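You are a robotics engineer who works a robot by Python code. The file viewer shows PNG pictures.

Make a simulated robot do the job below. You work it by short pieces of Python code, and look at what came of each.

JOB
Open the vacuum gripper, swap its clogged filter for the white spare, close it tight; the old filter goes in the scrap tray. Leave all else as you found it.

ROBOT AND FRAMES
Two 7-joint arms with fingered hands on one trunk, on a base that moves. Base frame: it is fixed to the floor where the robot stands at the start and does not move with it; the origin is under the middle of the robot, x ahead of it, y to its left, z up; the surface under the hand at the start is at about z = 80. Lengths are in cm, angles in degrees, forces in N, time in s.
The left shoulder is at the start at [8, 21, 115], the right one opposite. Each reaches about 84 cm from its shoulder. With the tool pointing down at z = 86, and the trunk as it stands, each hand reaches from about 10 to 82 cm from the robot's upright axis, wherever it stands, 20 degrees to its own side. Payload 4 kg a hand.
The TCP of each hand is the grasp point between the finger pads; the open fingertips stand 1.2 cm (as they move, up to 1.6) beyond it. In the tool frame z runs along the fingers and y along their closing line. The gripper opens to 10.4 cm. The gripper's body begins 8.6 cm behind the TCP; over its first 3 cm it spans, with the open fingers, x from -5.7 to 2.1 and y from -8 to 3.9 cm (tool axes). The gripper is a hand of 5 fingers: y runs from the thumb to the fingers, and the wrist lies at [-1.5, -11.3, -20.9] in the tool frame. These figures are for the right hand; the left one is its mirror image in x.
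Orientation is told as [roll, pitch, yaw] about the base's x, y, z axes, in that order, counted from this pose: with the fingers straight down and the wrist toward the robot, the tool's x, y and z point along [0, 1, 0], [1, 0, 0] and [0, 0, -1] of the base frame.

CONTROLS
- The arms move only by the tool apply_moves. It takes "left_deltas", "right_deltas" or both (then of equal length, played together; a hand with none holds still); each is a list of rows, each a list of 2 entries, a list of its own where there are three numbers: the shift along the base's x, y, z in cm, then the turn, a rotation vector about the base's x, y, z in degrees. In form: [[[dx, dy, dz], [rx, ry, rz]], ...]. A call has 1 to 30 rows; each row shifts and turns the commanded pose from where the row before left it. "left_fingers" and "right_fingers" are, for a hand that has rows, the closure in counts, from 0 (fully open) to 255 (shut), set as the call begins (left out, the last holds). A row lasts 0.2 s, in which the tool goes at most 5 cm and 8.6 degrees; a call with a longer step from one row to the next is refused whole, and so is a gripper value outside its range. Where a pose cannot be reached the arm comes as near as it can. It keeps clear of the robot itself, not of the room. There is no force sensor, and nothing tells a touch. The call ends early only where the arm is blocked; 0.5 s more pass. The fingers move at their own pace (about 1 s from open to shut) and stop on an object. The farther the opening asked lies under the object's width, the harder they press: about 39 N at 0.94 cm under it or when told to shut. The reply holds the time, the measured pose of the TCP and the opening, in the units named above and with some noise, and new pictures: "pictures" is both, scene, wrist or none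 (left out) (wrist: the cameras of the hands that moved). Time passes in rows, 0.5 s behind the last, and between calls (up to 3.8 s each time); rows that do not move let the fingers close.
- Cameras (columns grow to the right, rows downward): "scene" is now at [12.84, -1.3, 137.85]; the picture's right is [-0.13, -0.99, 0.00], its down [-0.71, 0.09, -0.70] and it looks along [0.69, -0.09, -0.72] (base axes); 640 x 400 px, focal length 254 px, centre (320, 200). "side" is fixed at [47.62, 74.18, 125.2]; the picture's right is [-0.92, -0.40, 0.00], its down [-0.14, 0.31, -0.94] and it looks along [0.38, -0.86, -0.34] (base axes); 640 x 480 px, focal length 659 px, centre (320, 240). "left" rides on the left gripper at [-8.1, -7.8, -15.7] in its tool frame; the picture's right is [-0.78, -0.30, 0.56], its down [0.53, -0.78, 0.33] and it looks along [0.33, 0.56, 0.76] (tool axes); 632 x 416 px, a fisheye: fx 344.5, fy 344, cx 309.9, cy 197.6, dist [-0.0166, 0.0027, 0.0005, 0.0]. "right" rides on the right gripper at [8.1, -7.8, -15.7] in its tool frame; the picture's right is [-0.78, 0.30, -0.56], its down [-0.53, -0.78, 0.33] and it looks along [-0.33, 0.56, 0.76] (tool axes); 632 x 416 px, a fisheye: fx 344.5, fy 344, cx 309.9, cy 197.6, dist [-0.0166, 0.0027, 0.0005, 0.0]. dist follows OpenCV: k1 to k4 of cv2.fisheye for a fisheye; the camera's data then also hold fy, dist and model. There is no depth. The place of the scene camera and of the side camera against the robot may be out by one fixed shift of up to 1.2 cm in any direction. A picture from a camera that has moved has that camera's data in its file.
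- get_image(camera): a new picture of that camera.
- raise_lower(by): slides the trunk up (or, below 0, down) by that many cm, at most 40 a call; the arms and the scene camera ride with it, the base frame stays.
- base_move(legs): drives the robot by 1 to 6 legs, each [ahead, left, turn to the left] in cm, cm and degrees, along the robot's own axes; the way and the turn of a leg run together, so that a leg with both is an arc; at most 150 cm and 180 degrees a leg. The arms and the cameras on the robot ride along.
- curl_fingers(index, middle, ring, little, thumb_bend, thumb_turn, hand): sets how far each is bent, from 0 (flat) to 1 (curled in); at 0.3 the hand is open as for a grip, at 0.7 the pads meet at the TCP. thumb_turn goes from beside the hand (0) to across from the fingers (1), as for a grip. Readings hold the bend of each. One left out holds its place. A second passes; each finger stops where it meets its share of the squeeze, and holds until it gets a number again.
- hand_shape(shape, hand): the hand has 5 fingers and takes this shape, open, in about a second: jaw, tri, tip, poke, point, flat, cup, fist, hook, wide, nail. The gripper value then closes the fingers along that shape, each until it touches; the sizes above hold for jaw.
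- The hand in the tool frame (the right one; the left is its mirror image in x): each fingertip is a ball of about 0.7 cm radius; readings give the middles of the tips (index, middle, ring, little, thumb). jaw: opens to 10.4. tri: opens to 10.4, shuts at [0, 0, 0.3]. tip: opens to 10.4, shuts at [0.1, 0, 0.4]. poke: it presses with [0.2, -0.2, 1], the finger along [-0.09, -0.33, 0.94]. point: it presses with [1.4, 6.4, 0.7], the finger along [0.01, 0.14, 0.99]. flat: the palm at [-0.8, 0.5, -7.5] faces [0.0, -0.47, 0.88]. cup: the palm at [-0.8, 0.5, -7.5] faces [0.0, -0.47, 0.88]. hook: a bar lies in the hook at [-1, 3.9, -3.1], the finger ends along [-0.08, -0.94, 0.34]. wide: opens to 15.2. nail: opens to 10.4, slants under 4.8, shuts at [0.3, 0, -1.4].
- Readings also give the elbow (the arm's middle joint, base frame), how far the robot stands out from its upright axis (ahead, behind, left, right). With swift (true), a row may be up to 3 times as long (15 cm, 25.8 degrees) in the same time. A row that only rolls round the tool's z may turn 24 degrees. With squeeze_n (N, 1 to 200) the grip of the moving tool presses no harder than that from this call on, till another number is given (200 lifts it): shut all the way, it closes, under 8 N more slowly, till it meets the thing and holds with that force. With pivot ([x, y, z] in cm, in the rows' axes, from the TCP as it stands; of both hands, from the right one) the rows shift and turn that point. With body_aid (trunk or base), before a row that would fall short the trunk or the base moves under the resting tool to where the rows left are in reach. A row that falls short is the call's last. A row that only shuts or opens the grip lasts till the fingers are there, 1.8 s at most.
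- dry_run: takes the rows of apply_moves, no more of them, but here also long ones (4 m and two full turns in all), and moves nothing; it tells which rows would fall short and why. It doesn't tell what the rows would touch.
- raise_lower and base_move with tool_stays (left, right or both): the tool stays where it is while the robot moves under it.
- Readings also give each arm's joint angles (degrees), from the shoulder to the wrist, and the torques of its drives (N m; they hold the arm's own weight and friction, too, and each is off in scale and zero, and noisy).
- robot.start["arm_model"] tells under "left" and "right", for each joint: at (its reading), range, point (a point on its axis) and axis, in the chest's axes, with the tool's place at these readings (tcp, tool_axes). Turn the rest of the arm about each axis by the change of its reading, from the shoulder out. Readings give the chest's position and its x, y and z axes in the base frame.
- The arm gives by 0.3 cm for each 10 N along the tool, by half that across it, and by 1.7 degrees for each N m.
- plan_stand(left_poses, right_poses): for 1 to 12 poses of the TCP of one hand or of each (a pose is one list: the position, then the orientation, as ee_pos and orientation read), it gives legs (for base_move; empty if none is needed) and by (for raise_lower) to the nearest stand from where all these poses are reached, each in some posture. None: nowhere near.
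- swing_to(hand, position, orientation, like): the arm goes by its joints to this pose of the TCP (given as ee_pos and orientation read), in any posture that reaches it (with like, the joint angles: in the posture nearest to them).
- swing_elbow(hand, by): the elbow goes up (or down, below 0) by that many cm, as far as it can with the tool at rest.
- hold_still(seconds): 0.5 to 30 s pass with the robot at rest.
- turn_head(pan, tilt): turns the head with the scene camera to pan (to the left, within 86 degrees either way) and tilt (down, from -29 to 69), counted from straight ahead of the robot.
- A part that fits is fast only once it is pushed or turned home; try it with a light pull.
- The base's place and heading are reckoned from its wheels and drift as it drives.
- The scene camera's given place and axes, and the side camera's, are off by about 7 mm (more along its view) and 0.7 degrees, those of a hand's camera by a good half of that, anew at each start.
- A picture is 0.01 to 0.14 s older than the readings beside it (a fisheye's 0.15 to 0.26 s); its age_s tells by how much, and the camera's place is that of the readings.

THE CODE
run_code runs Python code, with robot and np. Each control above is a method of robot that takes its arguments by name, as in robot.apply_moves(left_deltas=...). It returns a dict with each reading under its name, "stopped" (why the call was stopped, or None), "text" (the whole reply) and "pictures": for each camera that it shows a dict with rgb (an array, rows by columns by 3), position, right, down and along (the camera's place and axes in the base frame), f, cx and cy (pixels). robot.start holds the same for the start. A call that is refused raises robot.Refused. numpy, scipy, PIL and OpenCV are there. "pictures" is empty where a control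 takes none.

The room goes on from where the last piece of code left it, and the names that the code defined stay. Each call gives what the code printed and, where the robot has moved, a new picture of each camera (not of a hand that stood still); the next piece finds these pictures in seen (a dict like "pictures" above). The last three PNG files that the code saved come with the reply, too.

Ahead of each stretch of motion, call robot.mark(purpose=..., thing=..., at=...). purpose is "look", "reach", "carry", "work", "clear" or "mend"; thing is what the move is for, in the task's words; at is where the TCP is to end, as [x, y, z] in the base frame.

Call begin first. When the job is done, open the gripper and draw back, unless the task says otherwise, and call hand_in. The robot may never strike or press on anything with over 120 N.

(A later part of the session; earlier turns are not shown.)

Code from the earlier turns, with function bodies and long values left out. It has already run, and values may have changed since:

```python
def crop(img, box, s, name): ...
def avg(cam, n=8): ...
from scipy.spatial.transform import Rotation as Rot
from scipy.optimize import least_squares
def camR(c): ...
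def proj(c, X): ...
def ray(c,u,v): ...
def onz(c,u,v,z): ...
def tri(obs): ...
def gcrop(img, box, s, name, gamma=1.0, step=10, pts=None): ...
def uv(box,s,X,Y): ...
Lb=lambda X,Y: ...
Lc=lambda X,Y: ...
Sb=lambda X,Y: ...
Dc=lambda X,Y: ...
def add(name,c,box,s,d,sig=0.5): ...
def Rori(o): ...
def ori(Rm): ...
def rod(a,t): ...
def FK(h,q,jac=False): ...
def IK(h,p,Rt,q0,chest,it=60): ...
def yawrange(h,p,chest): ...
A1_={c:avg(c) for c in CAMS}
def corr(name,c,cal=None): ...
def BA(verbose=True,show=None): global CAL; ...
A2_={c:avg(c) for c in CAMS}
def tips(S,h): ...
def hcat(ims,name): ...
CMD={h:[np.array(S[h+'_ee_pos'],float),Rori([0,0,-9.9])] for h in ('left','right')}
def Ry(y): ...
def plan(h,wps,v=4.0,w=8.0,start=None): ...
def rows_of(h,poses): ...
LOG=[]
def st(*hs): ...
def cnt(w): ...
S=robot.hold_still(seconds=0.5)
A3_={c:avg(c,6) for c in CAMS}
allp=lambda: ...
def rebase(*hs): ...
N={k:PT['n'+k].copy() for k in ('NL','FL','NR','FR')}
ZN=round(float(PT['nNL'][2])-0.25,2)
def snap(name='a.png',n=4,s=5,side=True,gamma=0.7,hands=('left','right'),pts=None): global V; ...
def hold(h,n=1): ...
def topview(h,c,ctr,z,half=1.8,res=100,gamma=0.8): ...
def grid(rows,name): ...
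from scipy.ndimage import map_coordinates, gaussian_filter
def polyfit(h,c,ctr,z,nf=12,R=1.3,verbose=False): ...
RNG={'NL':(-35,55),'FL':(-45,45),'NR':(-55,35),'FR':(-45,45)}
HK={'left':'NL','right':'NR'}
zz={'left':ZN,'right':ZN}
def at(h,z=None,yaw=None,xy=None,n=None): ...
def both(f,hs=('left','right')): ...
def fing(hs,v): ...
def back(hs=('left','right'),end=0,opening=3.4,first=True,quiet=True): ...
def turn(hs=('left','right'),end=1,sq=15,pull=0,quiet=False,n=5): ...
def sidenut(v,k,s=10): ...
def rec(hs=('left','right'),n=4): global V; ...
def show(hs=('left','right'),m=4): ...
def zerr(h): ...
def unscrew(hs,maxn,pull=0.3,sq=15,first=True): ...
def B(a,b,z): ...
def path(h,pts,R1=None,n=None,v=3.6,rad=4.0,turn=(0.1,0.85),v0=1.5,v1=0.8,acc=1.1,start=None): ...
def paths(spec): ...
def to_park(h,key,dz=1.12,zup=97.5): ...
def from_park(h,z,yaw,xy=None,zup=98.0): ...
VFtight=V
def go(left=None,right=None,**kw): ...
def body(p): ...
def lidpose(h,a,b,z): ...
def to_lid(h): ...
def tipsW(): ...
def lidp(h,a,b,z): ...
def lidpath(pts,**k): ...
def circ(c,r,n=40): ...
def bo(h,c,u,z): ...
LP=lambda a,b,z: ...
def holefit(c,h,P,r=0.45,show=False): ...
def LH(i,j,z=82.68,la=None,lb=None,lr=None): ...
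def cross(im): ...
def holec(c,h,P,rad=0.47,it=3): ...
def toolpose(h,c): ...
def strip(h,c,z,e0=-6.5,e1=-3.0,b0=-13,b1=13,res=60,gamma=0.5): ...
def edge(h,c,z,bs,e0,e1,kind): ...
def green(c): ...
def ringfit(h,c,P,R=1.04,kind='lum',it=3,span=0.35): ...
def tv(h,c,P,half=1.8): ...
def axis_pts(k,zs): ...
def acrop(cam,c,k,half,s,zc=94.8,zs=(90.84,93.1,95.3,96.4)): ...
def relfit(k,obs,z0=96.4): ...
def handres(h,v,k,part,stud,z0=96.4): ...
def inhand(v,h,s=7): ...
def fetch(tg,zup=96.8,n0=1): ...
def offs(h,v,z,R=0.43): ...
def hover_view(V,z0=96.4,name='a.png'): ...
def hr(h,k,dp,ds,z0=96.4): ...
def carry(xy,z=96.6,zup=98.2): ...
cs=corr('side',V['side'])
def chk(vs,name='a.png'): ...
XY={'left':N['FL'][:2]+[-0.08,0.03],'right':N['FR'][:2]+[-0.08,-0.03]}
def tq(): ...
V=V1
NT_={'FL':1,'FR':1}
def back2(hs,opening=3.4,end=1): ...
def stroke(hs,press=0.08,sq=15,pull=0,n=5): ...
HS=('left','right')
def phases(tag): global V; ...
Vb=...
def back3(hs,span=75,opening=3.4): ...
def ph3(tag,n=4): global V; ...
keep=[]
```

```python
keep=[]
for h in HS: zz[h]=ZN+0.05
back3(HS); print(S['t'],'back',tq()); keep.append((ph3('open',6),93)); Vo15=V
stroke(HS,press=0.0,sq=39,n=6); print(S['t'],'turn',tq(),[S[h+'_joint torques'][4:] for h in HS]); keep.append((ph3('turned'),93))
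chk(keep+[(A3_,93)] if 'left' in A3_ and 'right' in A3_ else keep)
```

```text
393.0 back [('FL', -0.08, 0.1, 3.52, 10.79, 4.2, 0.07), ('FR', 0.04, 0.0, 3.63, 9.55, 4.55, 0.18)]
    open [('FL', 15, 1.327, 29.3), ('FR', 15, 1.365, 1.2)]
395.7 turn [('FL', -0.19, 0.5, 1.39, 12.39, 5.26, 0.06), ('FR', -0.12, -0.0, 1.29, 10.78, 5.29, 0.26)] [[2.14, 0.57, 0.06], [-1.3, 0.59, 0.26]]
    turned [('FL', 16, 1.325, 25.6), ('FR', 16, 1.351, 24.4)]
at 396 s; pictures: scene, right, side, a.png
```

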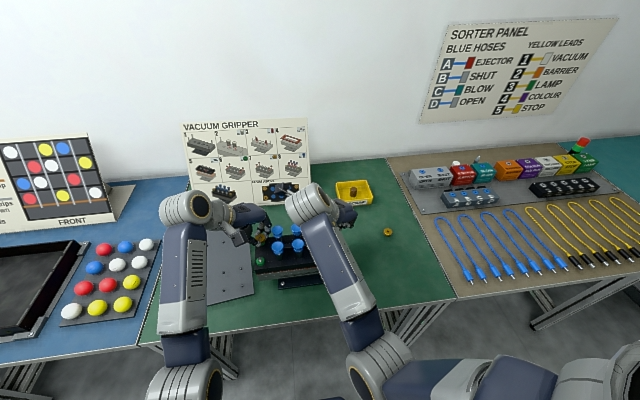

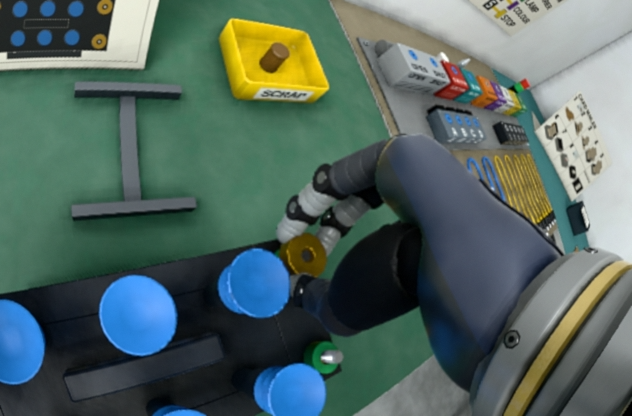

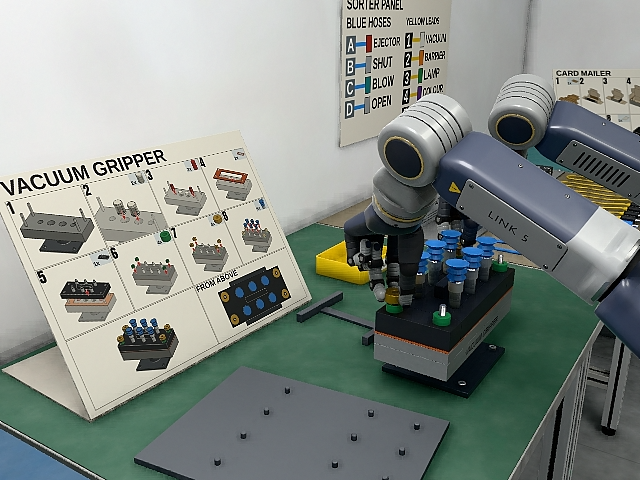

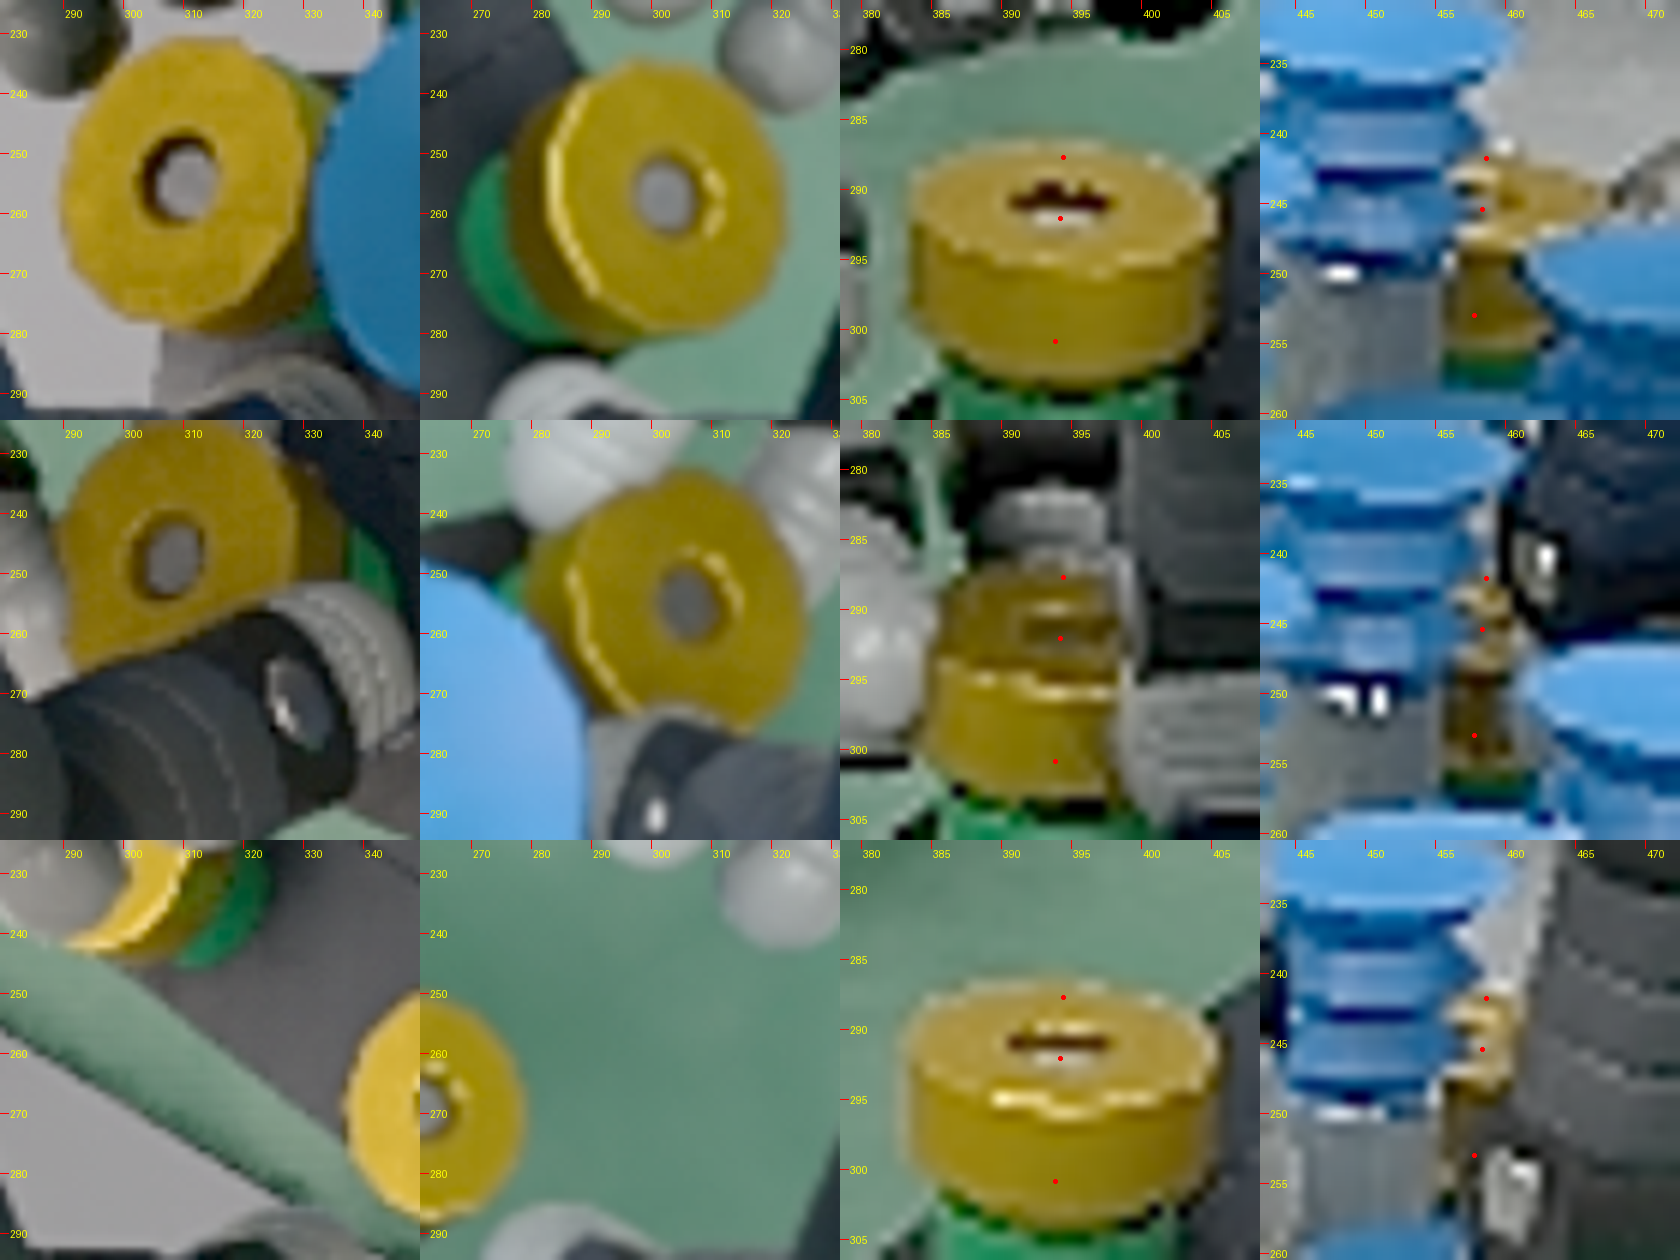

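```python
def depth(h,v,k):
    c=v[h]; cc=corr(h,c)
    ctr=polyfit(h,c,N[k],93.26)[0]
    g=c['rgb'].astype(float); grey=g[...,2]/(g[...,0]+g[...,1]+1)*2
    d=np.r_[ctr,93.26]-cc['position']; t=d[:2]/-d[2]
    X,Y=np.meshgrid(np.arange(-.6,.6,.01),np.arange(-.6,.6,.01)); Pw=np.c_[ctr[0]+X.ravel(),ctr[1]+Y.ravel(),np.full(X.size,93.26)]
    u=proj(cc,Pw); b=map_coordinates(g[...,2],[u[:,1],u[:,0]],order=3); lo=np.percentile(b,30); hi=np.percentile(b,97)
    w=np.clip((b-lo)/(hi-lo)-0.25,0,0.5); m=np.array([w@X.ravel(),w@Y.ravel()])/w.sum()
    return round(float(-(m@t)/(t@t)),3),round(float(w.sum()*2*1e-4),3)
back3(HS,span=45); print(S['t'],'back',tq()); Vo16=ph3('open',8)
for nm,v in (('tight',VFtight),('o15',Vo15),('o16',Vo16)): print(nm,[depth(h,v,HK[h]) for h in HS])
stroke(HS,press=0.0,sq=39,n=4); print(S['t'],'turn',tq(),[S[h+'_joint torques'][4:] for h in HS]); Vt17=ph3('turned',6)
chk([(Vo16,93),(Vt17,93)])
```

```text
398.2 back [('FL', -0.01, 0.2, 3.51, 9.26, 4.18, 0.05), ('FR', -0.03, 0.2, 3.53, 8.92, 4.73, 0.13)]
    open [('FL', 16, 1.339, 26.9), ('FR', 16, 1.363, 19.3)]
tight [(0.1, 0.284), (0.011, 0.324)]
o15 [(0.141, 0.284), (0.077, 0.292)]
o16 [(0.139, 0.248), (0.02, 0.32)]
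400.7 turn [('FL', -0.25, 0.2, 1.35, 12.33, 6.12, 0.33), ('FR', -0.13, 0.5, 1.45, 10.76, 5.08, 0.31)] [[2.69, 0.82, 0.33], [-1.27, -0.22, 0.31]]
    turned [('FL', 17, 1.246, 27.6), ('FR', 17, 1.365, 29.2)]
at 401 s; pictures: scene, side, a.png
```

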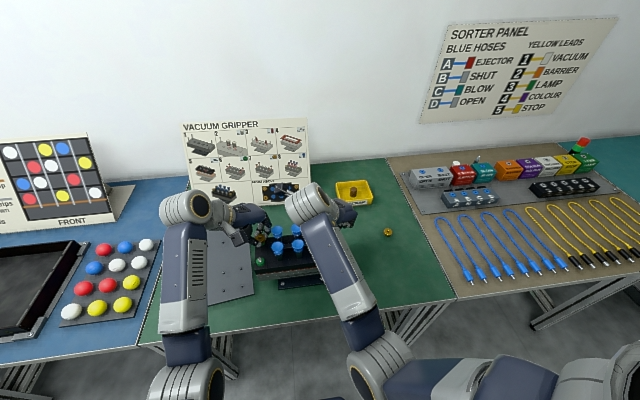

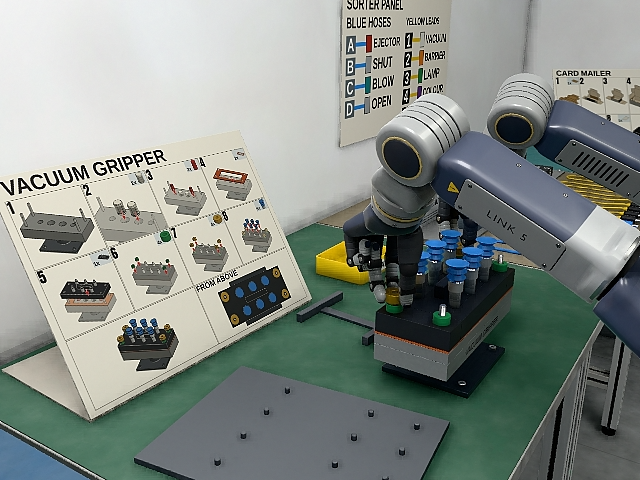

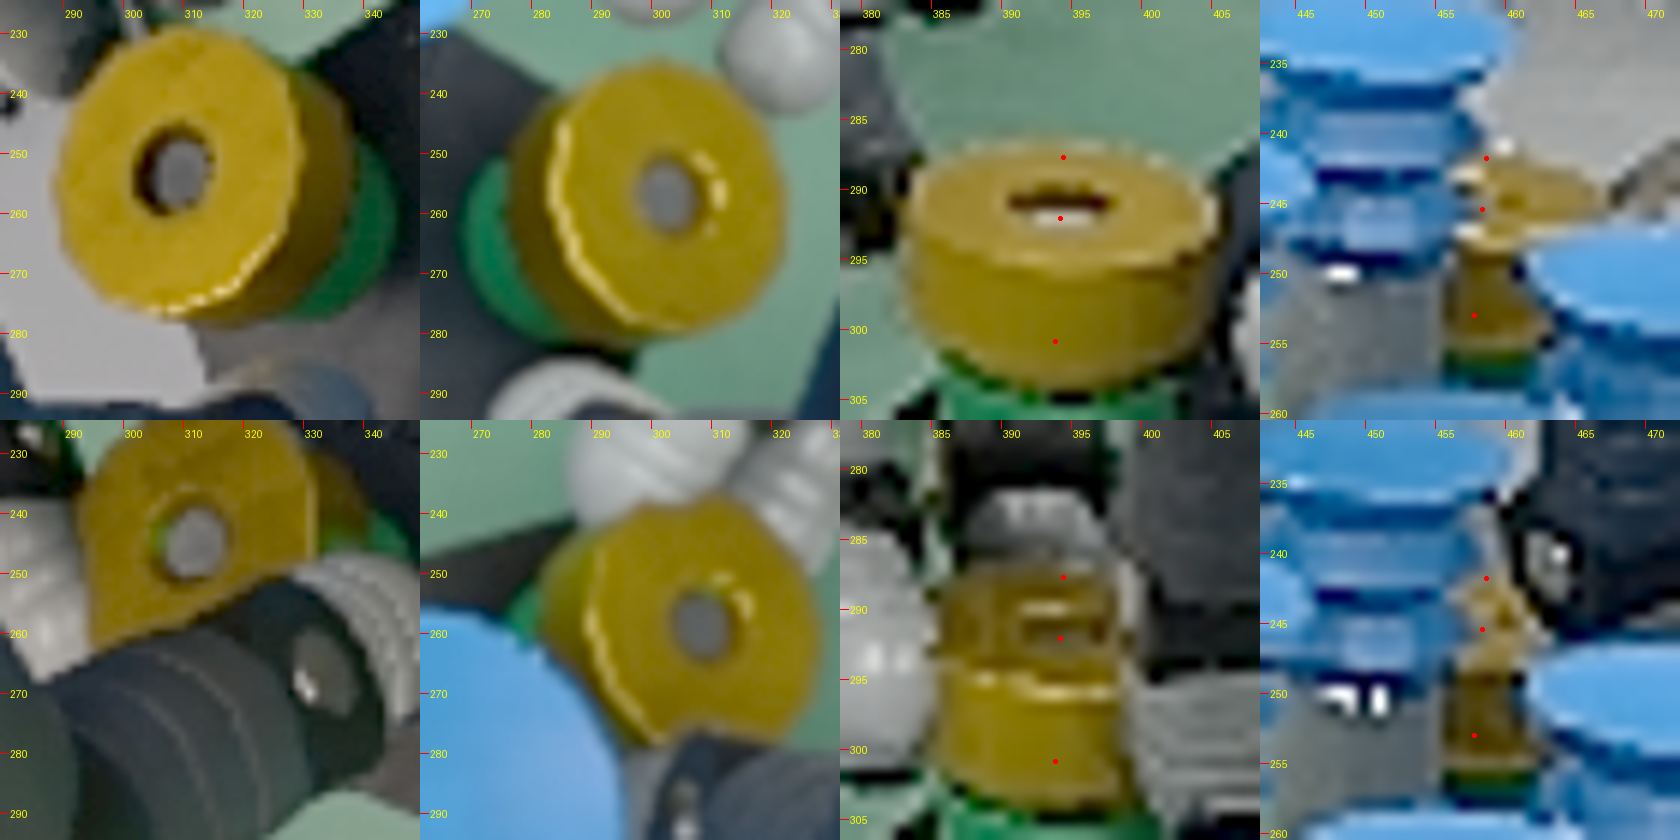

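```python
go(left=hold('left',1),right=hold('right')+plan('right',[at('right',yaw=RNG['FR'][0]+45,xy=XY['right'],n=4)]),lf=cnt(3.4),rf=cnt(3.4),quiet=True)
print(S['t'],tq()); Vo17=ph3('open',8)
for nm,v in (('tight',VFtight),('o16',Vo16),('o17',Vo17)): print(nm,[depth(h,v,HK[h]) for h in HS],[polyfit(h,v[h],N[HK[h]],93.26)[2:] for h in HS])
chk([(Vo17,93),(VFtight,93)])
grid([[tv(h,v[h],np.r_[polyfit(h,v[h],N[HK[h]],93.26)[0],93.26]) for v in (VFtight,Vo15,Vo16,Vo17)] for h in HS],'b.png')
```

```text
403.7 [('FL', 0.01, -0.0, 3.37, 11.33, 4.51, 0.09), ('FR', -0.05, -0.3, 3.52, 9.71, 4.45, 0.17)]
    open [('FL', 17, 1.35, 27.1), ('FR', 17, 1.363, 0.7)]
tight [(0.1, 0.284), (0.011, 0.324)] [(np.float64(21.3), np.float64(17.9)), (np.float64(21.4), np.float64(19.5))]
o16 [(0.139, 0.248), (0.02, 0.32)] [(np.float64(26.7), np.float64(17.2)), (np.float64(19.2), np.float64(16.4))]
o17 [(0.113, 0.293), (0.011, 0.322)] [(np.float64(27.1), np.float64(11.1)), (np.float64(0.8), np.float64(15.1))]
at 404 s; pictures: scene, right, left, side, a.png, b.png
```

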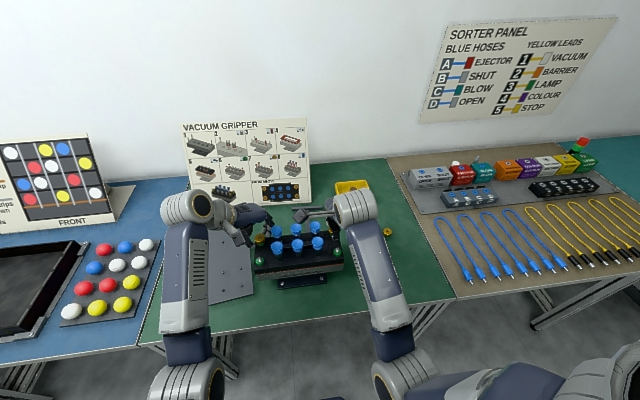

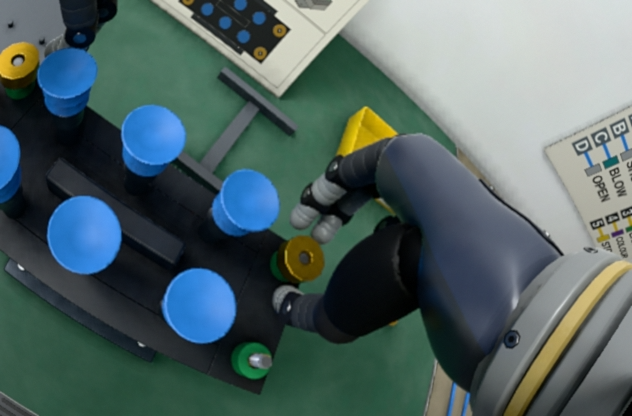

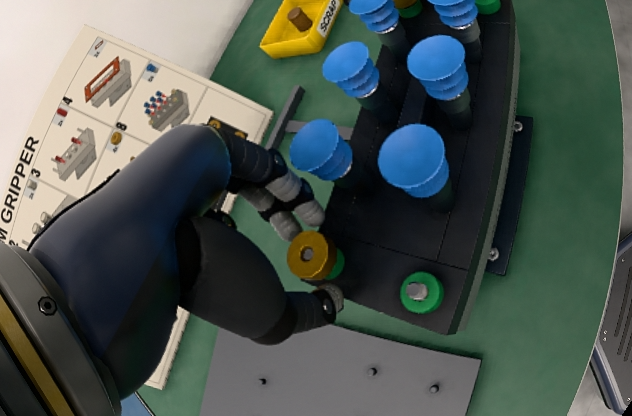

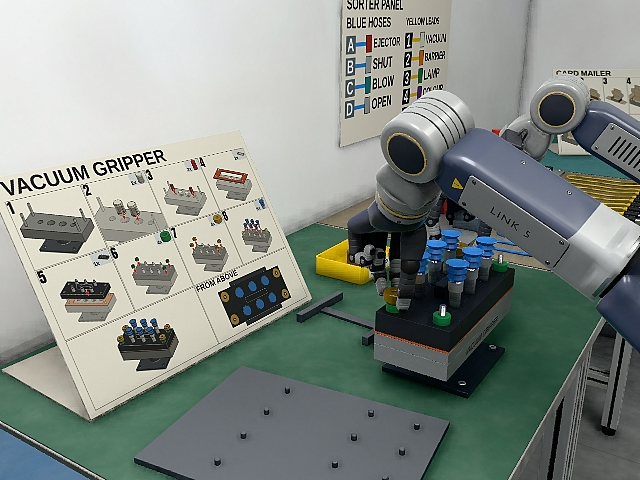

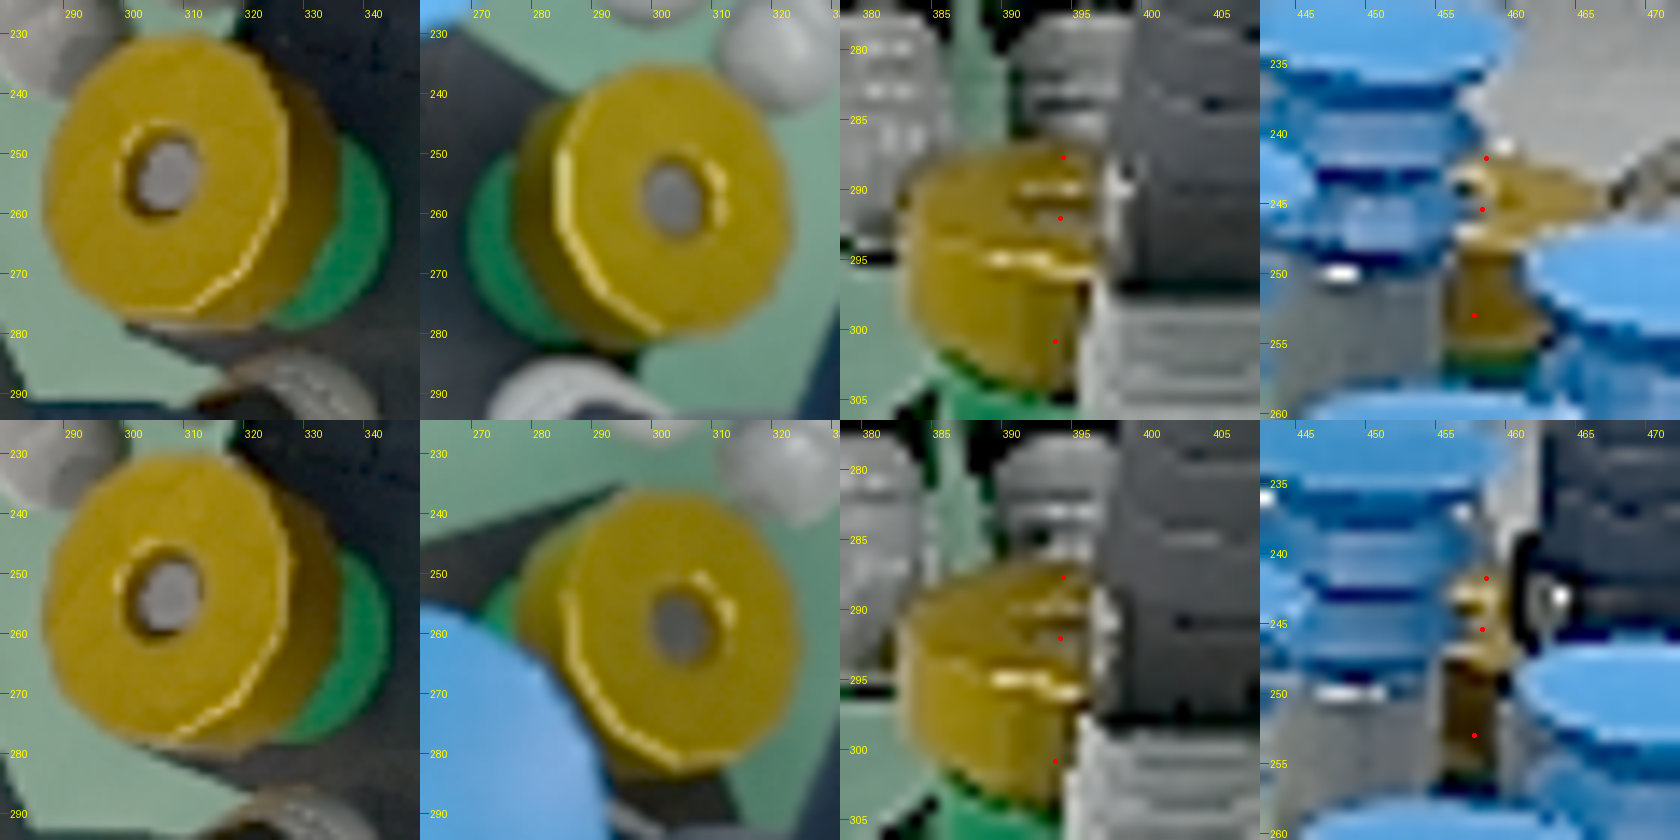

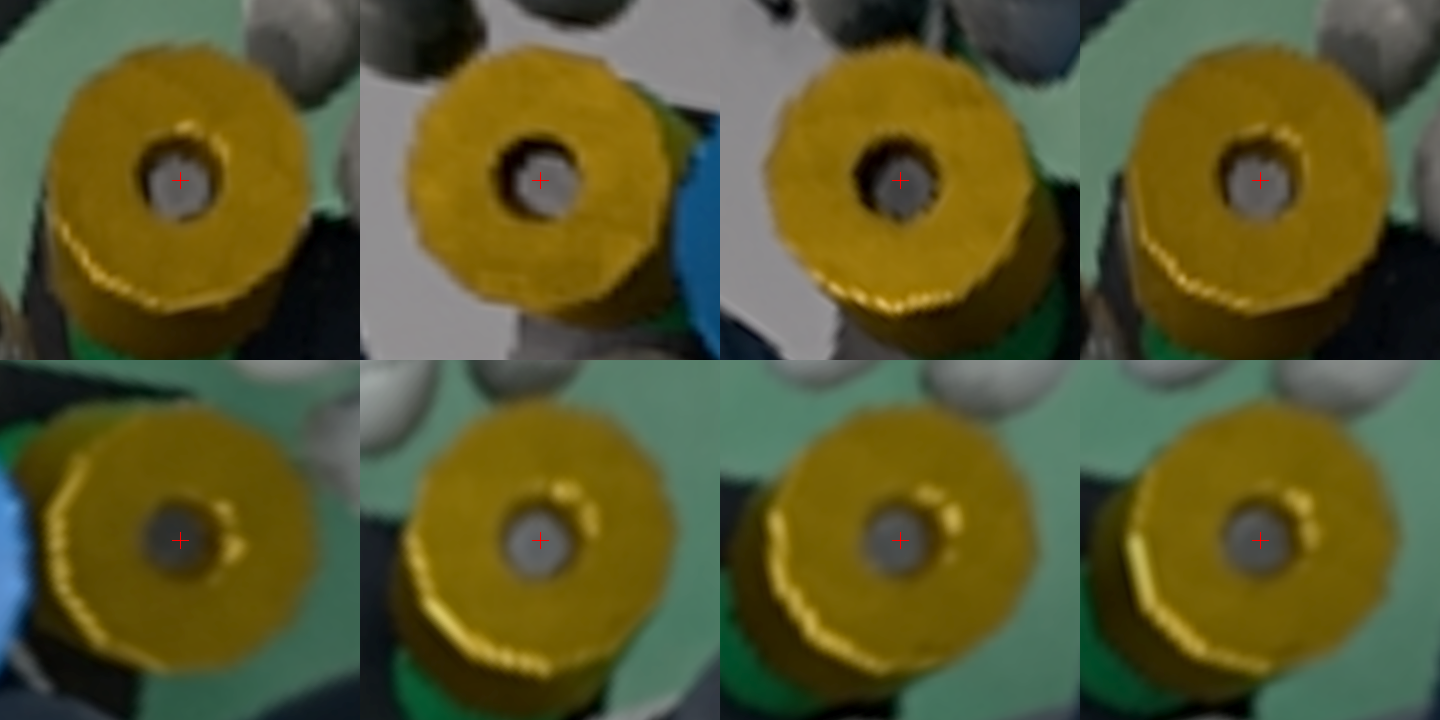

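```python
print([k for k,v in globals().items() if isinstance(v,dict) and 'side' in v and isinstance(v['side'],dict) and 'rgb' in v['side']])
def sref(v,k,half=(16,16),s=9,zc=92.8):
    u=proj(cs,np.r_[N[k][:2],zc])[0]; b=(int(u[0])-half[0],int(u[1])-half[1],int(u[0])+half[0],int(u[1])+half[1])
    return gcrop(v['side']['rgb'],b,s,None,gamma=0.7,step=0)
vs=[robot.start['pictures'],A1_,A2_,A3_,Vo16,Vo17]
grid([[sref(v,k) for v in vs] for k in ('FL','FR','NL','NR')],'a.png')
am=robot.start['arm_model']; print(am['left'])
```

```text
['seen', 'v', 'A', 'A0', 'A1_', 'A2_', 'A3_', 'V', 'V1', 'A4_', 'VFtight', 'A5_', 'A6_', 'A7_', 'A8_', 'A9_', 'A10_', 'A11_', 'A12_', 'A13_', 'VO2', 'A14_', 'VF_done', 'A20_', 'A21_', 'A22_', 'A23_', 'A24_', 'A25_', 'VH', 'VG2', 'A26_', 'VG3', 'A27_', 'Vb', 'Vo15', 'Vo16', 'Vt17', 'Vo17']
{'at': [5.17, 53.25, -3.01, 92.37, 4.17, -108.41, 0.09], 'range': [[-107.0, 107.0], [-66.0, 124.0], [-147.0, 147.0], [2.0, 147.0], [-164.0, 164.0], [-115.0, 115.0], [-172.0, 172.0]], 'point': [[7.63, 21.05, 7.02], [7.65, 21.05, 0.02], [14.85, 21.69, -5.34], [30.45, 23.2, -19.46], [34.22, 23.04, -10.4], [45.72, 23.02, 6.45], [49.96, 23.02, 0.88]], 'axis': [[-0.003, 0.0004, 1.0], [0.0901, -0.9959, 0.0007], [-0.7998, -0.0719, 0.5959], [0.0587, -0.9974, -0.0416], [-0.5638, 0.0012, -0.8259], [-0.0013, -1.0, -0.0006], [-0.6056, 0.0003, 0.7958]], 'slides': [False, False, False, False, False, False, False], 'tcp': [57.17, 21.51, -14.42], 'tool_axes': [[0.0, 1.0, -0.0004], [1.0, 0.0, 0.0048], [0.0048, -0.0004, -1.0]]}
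at 404 s; pictures: a.png
```

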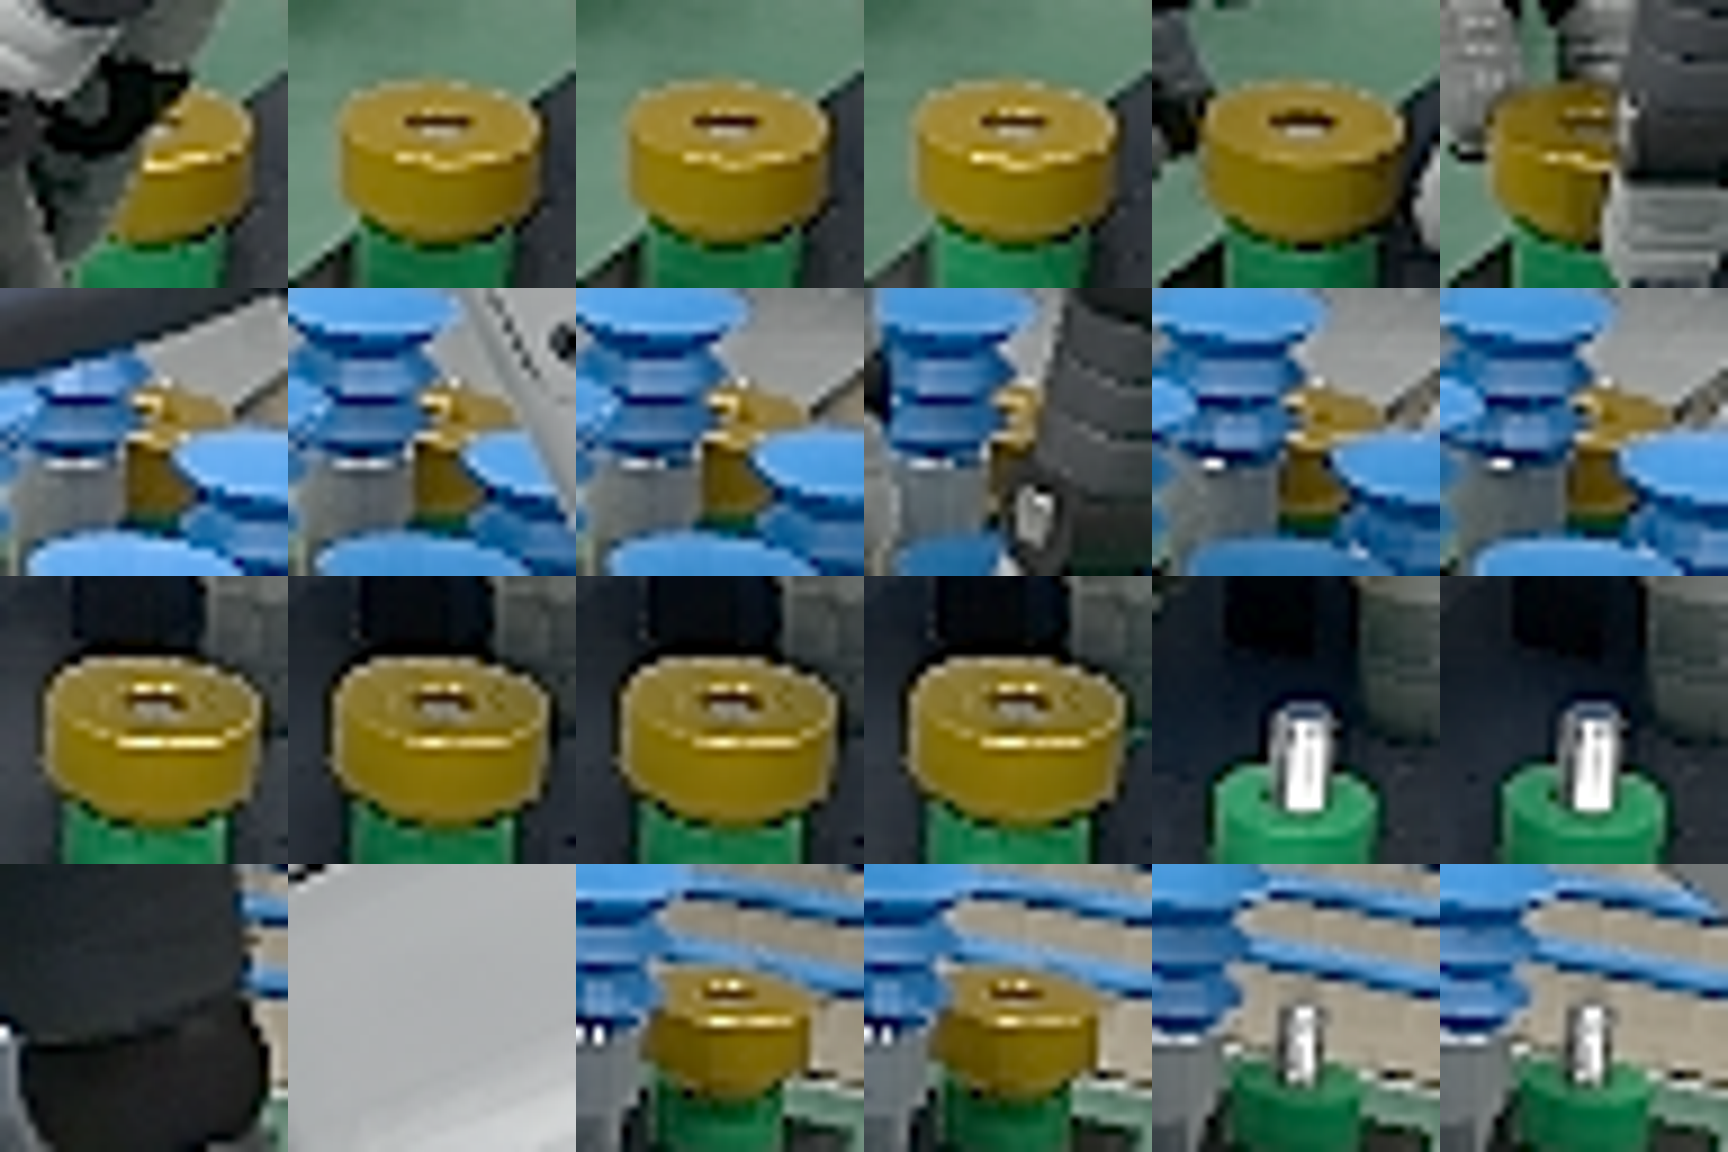

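```python
from scipy.ndimage import shift as ndshift
def lk(a,b,box,mask=None,sig=0.7):
    A=gaussian_filter(a['side']['rgb'].astype(float),(sig,sig,0)); Bq=gaussian_filter(b['side']['rgb'].astype(float),(sig,sig,0))
    X,Y=np.meshgrid(np.arange(box[0],box[2]),np.arange(box[1],box[3])); X=X.ravel().astype(float); Y=Y.ravel().astype(float)
    a_=np.stack([map_coordinates(A[...,j],[Y,X],order=3) for j in range(3)],1)
    from scipy.ndimage import spline_filter
    Bs=[spline_filter(Bq[...,j]) for j in range(3)]
    def f(p):
        b_=np.stack([map_coordinates(Bs[j],[Y+p[1],X+p[0]],order=3,prefilter=False) for j in range(3)],1)
        M=np.c_[b_,np.ones(len(X))]; co=np.linalg.lstsq(M,a_,rcond=None)[0]
        return (M@co-a_).ravel()
    s=least_squares(f,[0.01,0.01],diff_step=None,x_scale=0.1,loss='soft_l1',f_scale=4)
    return s.x.round(3),round(np.sqrt(np.mean(s.fun**2)),1)
for nm,b in (('A2',A2_),('A3',A3_),('o15',Vo15),('o16',Vo16),('s2',Vb)):
    print(nm,'FL top edge',lk(A1_,b,(387,283,401,289)),'bottom edge',lk(A1_,b,(388,300,400,306)))
for nm,b in (('st',robot.start['pictures']),('o15',Vo15),('o16',Vo16),('o17',Vo17)):
    print(nm,'FR top edge',lk(A2_,b,(460,238,468,245)))
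# wrench estimate
def chain(h,r):
    m=am[h]; q=np.radians(np.array(r[h+'_joint angles'])-m['at']); P=np.array(m['point'],float); Ax=np.array(m['axis'],float); t=np.array(m['tcp'],float); T=np.array(m['tool_axes'],float)
    for i in range(7):
        Rm=Rot.from_rotvec(Ax[i]/np.linalg.norm(Ax[i])*q[i]).as_matrix()
        for j in range(i+1,7): P[j]=P[i]+Rm@(P[j]-P[i]); Ax[j]=Rm@Ax[j]
        t=P[i]+Rm@(t-P[i]); T=T@Rm.T
    return np.c_[np.cross(Ax,(t-P)/100),Ax]
def wrench(h,r,r0):
    J=chain(h,r); d=np.array(r[h+'_joint torques'])-np.array(r0[h+'_joint torques']); w=1/np.array([.5,.6,.35,.35,.12,.15,.04])
    A=J*w[:,None]; pr=np.diag([1/30]*3+[1/0.3,1/0.3,1/2]); x=np.linalg.lstsq(np.r_[A,pr],np.r_[d*w,np.zeros(6)],rcond=None)[0]
    cov=np.linalg.inv(A.T@A+pr.T@pr); return x.round(2),round(np.sqrt(cov[5,5]),2)
print(chain('left',LOG[-2]).round(2))
Ls=[r for r in LOG if r['t']>360 and 'left_ee_pos' in r]
base=[r for r in Ls if r['left_orientation'][2]<-50 and r['t']<372]
r0={h+'_joint torques':np.mean([r[h+'_joint torques'] for r in base],0) for h in HS}
for r in Ls:
    if r['right_orientation'][2]<-50: print(r['t'],[wrench(h,r,r0) for h in HS])
```

```text
A2 FL top edge (array([0.006, 0.019]), np.float64(0.4)) bottom edge (array([0.042, 0.04 ]), np.float64(0.4))
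A3 FL top edge (array([0.033, 0.057]), np.float64(0.8)) bottom edge (array([0.376, 0.088]), np.float64(2.4))
o15 FL top edge (array([0.09 , 0.092]), np.float64(2.4)) bottom edge (array([ 0.861, -0.117]), np.float64(5.1))
o16 FL top edge (array([-0.14 , -0.092]), np.float64(1.7)) bottom edge (array([0.021, 0.131]), np.float64(3.5))
s2 FL top edge (array([ 1.601, -0.551]), np.float64(5.9)) bottom edge (array([0.751, 1.131]), np.float64(6.0))
st FR top edge (array([0.022, 0.015]), np.float64(1.2))
o15 FR top edge (array([-0.069, -0.05 ]), np.float64(2.1))
o16 FR top edge (array([ 0.017, -0.033]), np.float64(1.8))
o17 FR top edge (array([-0.036, -0.043]), np.float64(2.1))
[[ 0.11  0.46  0.   -0.    0.    1.  ]
 [ 0.32 -0.04  0.47 -0.13 -0.99  0.  ]
 [ 0.07  0.24  0.02 -0.49  0.06  0.87]
 [ 0.06  0.02  0.33 -0.02 -1.    0.06]
 [-0.04 -0.22  0.08 -0.89 -0.01 -0.45]
 [ 0.22 -0.01  0.08 -0.18 -0.91  0.38]
 [-0.02 -0.03  0.01 -0.43  0.42  0.8 ]]
365.4 [(array([ 0.46,  0.66, -0.02, -0.06, -0.1 ,  0.02]), np.float64(0.14)), (array([-0.28, -0.89,  0.93,  0.01,  0.15, -0.01]), np.float64(0.14))]
370.2 [(array([-0.46, -0.66,  0.02,  0.06,  0.1 , -0.02]), np.float64(0.14)), (array([ 0.27,  0.88, -0.93, -0.01, -0.15,  0.01]), np.float64(0.14))]
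375.0 [(array([ 1.86, -0.27, -1.11, -0.09,  0.15, -0.09]), np.float64(0.14)), (array([-0.25,  1.19,  0.82, -0.05, -0.  , -0.09]), np.float64(0.14))]
379.8 [(array([ 5.34, -1.03, -2.02, -0.07,  0.18, -0.11]), np.float64(0.14)), (array([ 1.17,  0.82,  1.26, -0.04,  0.  , -0.1 ]), np.float64(0.14))]
385.1 [(array([ 3.26,  1.43, -1.26, -0.11,  0.15, -0.1 ]), np.float64(0.14)), (array([-2.25, -0.6 , -0.17,  0.13,  0.04,  0.09]), np.float64(0.14))]
390.2 [(array([ 0.71, -2.82, -3.6 , -0.03,  0.2 , -0.21]), np.float64(0.14)), (array([-0.5 ,  0.  , -0.37,  0.06,  0.11, -0.02]), np.float64(0.14))]
395.7 [(array([ 4.67, -4.31,  0.5 ,  0.02,  0.21, -0.37]), np.float64(0.14)), (array([-1.49, -3.14,  2.33,  0.22, -0.09,  0.01]), np.float64(0.14))]
400.7 [(array([ 3.42, -6.79,  1.93,  0.05, -0.03, -0.03]), np.float64(0.14)), (array([-5.02, -1.73,  3.31,  0.03, -0.04, -0.29]), np.float64(0.14))]
at 404 s; pictures: none, as the robot has not moved
```

```python
stroke(('right',),press=0.0,sq=39,n=4); print(S['t'],'turn',tq(),[S[h+'_joint torques'][4:] for h in HS]); Vt18=ph3('turned',6)
chk([(Vt17,93),(Vt18,93)])
for r in LOG:
    if 95<r['t']<125 and 'left_ee_pos' in r: print(r['t'],r['left_orientation'][2],r['left_grip_width'],r['left_joint torques'][4:],r['left_bend'],'|',r['right_orientation'][2],r['right_grip_width'],r['right_joint torques'][4:],r['right_bend'])
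for r in LOG[-9:]: print(r['t'],r['left_orientation'][2],r['left_grip_width'],r['left_joint torques'][4:],r['left_bend'],[r['left_fingertips'][i] for i in (0,1,4)],'|',r['right_orientation'][2],r['right_grip_width'],r['right_joint torques'][4:],r['right_bend'],[r['right_fingertips'][i] for i in (0,1,4)])
```

```text
406.0 turn [('FL', -0.07, -0.0, 3.37, 10.17, 4.77, 0.17), ('FR', 0.04, 0.6, 1.13, 7.05, 5.22, -0.11)] [[0.64, 0.61, 0.17], [-2.54, -2.45, -0.11]]
    turned [('FL', 17, 1.356, 26.5), ('FR', 18, 1.358, 26.7)]
96.7 0.3 1.88 [0.2, 0.63, 0.15] [0.64, 0.64, 1.0, 1.0, 0.62, 1.0] | -9.8 1.79 [0.26, 0.81, 0.12] [0.65, 0.63, 1.0, 1.0, 0.62, 1.0]
97.1 0.3 1.88 [0.18, 0.64, 0.06] [0.64, 0.64, 1.0, 1.0, 0.62, 1.0] | -9.9 1.79 [0.26, 0.87, 0.12] [0.65, 0.63, 1.0, 1.0, 0.62, 1.0]
98.6 0.3 3.63 [-0.03, 0.18, 0.08] [0.55, 0.56, 0.96, 0.97, 0.58, 1.0] | -9.9 3.62 [0.17, 0.65, 0.16] [0.57, 0.56, 0.95, 0.97, 0.56, 1.0]
102.6 -54.7 3.59 [0.55, 0.72, 0.15] [0.56, 0.56, 0.95, 0.96, 0.56, 1.0] | -54.8 3.62 [-0.92, 0.41, 0.14] [0.57, 0.56, 0.95, 0.96, 0.56, 1.0]
105.5 35.7 1.64 [-1.5, 0.04, 0.05] [0.64, 0.64, 1.0, 1.0, 0.62, 1.0] | 35.5 1.76 [0.02, 1.09, -0.01] [0.66, 0.66, 1.0, 1.0, 0.6, 1.0]
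108.8 -54.5 3.37 [0.61, 0.68, 0.12] [0.57, 0.57, 0.95, 0.96, 0.57, 1.0] | -54.7 3.46 [-0.76, 0.51, 0.13] [0.58, 0.57, 0.95, 0.96, 0.57, 1.0]
111.5 35.1 1.77 [-1.65, 0.99, 0.25] [0.64, 0.64, 1.0, 1.0, 0.63, 1.0] | 35.5 1.82 [0.4, 1.23, 0.03] [0.64, 0.64, 1.0, 1.0, 0.61, 1.0]
114.1 -55.0 3.29 [0.62, 0.67, 0.13] [0.57, 0.56, 0.95, 0.96, 0.57, 1.0] | -55.0 3.46 [-0.93, 0.36, 0.15] [0.57, 0.57, 0.95, 0.96, 0.57, 1.0]
116.8 35.1 1.9 [-1.0, 0.96, 0.13] [0.63, 0.64, 1.0, 1.0, 0.62, 1.0] | 35.6 1.62 [-0.01, 1.47, -0.09] [0.64, 0.64, 1.0, 1.0, 0.62, 1.0]
119.4 -54.5 3.47 [0.49, 0.81, 0.18] [0.57, 0.57, 0.95, 0.96, 0.57, 1.0] | -55.0 3.15 [-0.78, 0.45, 0.07] [0.57, 0.56, 0.95, 0.96, 0.58, 1.0]
121.9 35.6 1.82 [-1.04, 0.92, 0.15] [0.63, 0.64, 1.0, 1.0, 0.62, 1.0] | 35.5 1.63 [0.6, 1.39, 0.03] [0.64, 0.64, 1.0, 1.0, 0.63, 1.0]
124.6 -54.6 3.33 [0.5, 0.81, 0.15] [0.57, 0.57, 0.95, 0.96, 0.57, 1.0] | -54.9 3.32 [-0.76, 0.44, 0.12] [0.57, 0.57, 0.95, 0.96, 0.57, 1.0]
385.1 -55.1 2.01 [0.82, 0.23, 0.12] [0.63, 0.65, 1.0, 1.0, 0.61, 1.0] [[-0.76, 1.63, 0.37], [1.02, 1.42, 0.28], [-0.1, -1.71, 0.19]] | -54.9 2.02 [-0.53, 0.31, 0.1] [0.65, 0.65, 1.0, 1.0, 0.62, 1.0] [[0.76, 1.49, 0.31], [-0.9, 1.36, 0.37], [-0.05, -1.85, 0.25]]
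387.7 20.3 3.27 [-0.44, 0.67, 0.07] [0.57, 0.57, 0.95, 0.96, 0.58, 1.0] [[-0.86, 2.45, 0.36], [0.83, 2.35, 0.41], [-0.05, -2.46, 0.31]] | 20.4 3.44 [0.13, 0.67, 0.18] [0.57, 0.57, 0.95, 0.96, 0.57, 1.0] [[0.94, 2.48, 0.53], [-0.89, 2.42, 0.42], [0.01, -2.44, 0.37]]
390.2 -54.7 1.49 [1.64, -0.59, 0.18] [0.62, 0.66, 1.0, 1.0, 0.63, 1.0] [[-0.94, 1.67, 0.48], [0.93, 1.31, 0.37], [-0.08, -1.63, 0.31]] | -54.7 1.59 [-0.54, 0.57, 0.19] [0.65, 0.64, 1.0, 1.0, 0.62, 1.0] [[0.98, 1.43, 0.32], [-0.91, 1.49, 0.32], [-0.19, -1.59, 0.25]]
393.0 20.4 3.52 [-0.41, 0.77, 0.07] [0.57, 0.57, 0.95, 0.96, 0.56, 1.0] [[-0.93, 2.34, 0.35], [0.92, 2.35, 0.37], [-0.05, -2.46, 0.32]] | 20.3 3.63 [0.18, 0.8, 0.18] [0.57, 0.57, 0.95, 0.96, 0.55, 1.0] [[0.88, 2.42, 0.32], [-0.92, 2.44, 0.32], [-0.09, -2.62, 0.27]]
395.7 -54.2 1.39 [2.14, 0.57, 0.06] [0.6, 0.71, 1.0, 1.0, 0.64, 0.95] [[-0.86, 1.94, 0.48], [1.05, 0.59, 0.05], [-1.37, -1.19, 0.09]] | -54.8 1.29 [-1.3, 0.59, 0.26] [0.67, 0.65, 1.0, 1.0, 0.62, 1.0] [[1.04, 1.09, 0.27], [-1.02, 1.57, 0.33], [-0.63, -1.48, 0.06]]
398.2 -9.5 3.51 [-0.02, 1.02, 0.05] [0.57, 0.57, 0.95, 0.96, 0.57, 1.0] [[-0.78, 2.42, 0.38], [0.87, 2.37, 0.46], [-0.02, -2.5, 0.26]] | -9.5 3.53 [-0.23, 0.85, 0.13] [0.57, 0.57, 0.95, 0.96, 0.57, 1.0] [[0.86, 2.42, 0.39], [-0.9, 2.41, 0.36], [-0.1, -2.48, 0.27]]
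400.7 -54.5 1.35 [2.69, 0.82, 0.33] [0.6, 0.72, 1.0, 1.0, 0.64, 0.94] [[-0.74, 1.8, 0.43], [1.08, 0.45, -0.05], [-1.41, -1.17, 0.08]] | -54.3 1.45 [-1.27, -0.22, 0.31] [0.66, 0.63, 1.0, 1.0, 0.62, 1.0] [[0.73, 1.4, 0.25], [-0.77, 1.62, 0.23], [-0.86, -1.52, 0.14]]
403.7 -54.8 3.37 [0.6, 0.64, 0.09] [0.57, 0.57, 0.95, 0.96, 0.57, 1.0] [[-0.92, 2.41, 0.4], [0.91, 2.35, 0.39], [0.06, -2.51, 0.26]] | -10.0 3.52 [-0.29, 0.74, 0.17] [0.57, 0.57, 0.95, 0.96, 0.56, 1.0] [[0.9, 2.46, 0.41], [-0.94, 2.32, 0.37], [-0.11, -2.48, 0.27]]
406.0 -54.8 3.37 [0.64, 0.61, 0.17] [0.57, 0.57, 0.95, 0.96, 0.57, 1.0] [[-0.92, 2.41, 0.4], [0.91, 2.35, 0.39], [0.06, -2.51, 0.26]] | -54.1 1.13 [-2.54, -2.45, -0.11] [0.7, 0.62, 1.0, 1.0, 0.62, 1.0] [[0.62, 0.88, 0.3], [-0.99, 1.67, 0.4], [-1.41, -1.43, 0.03]]
at 406 s; pictures: scene, right, side, a.png
```

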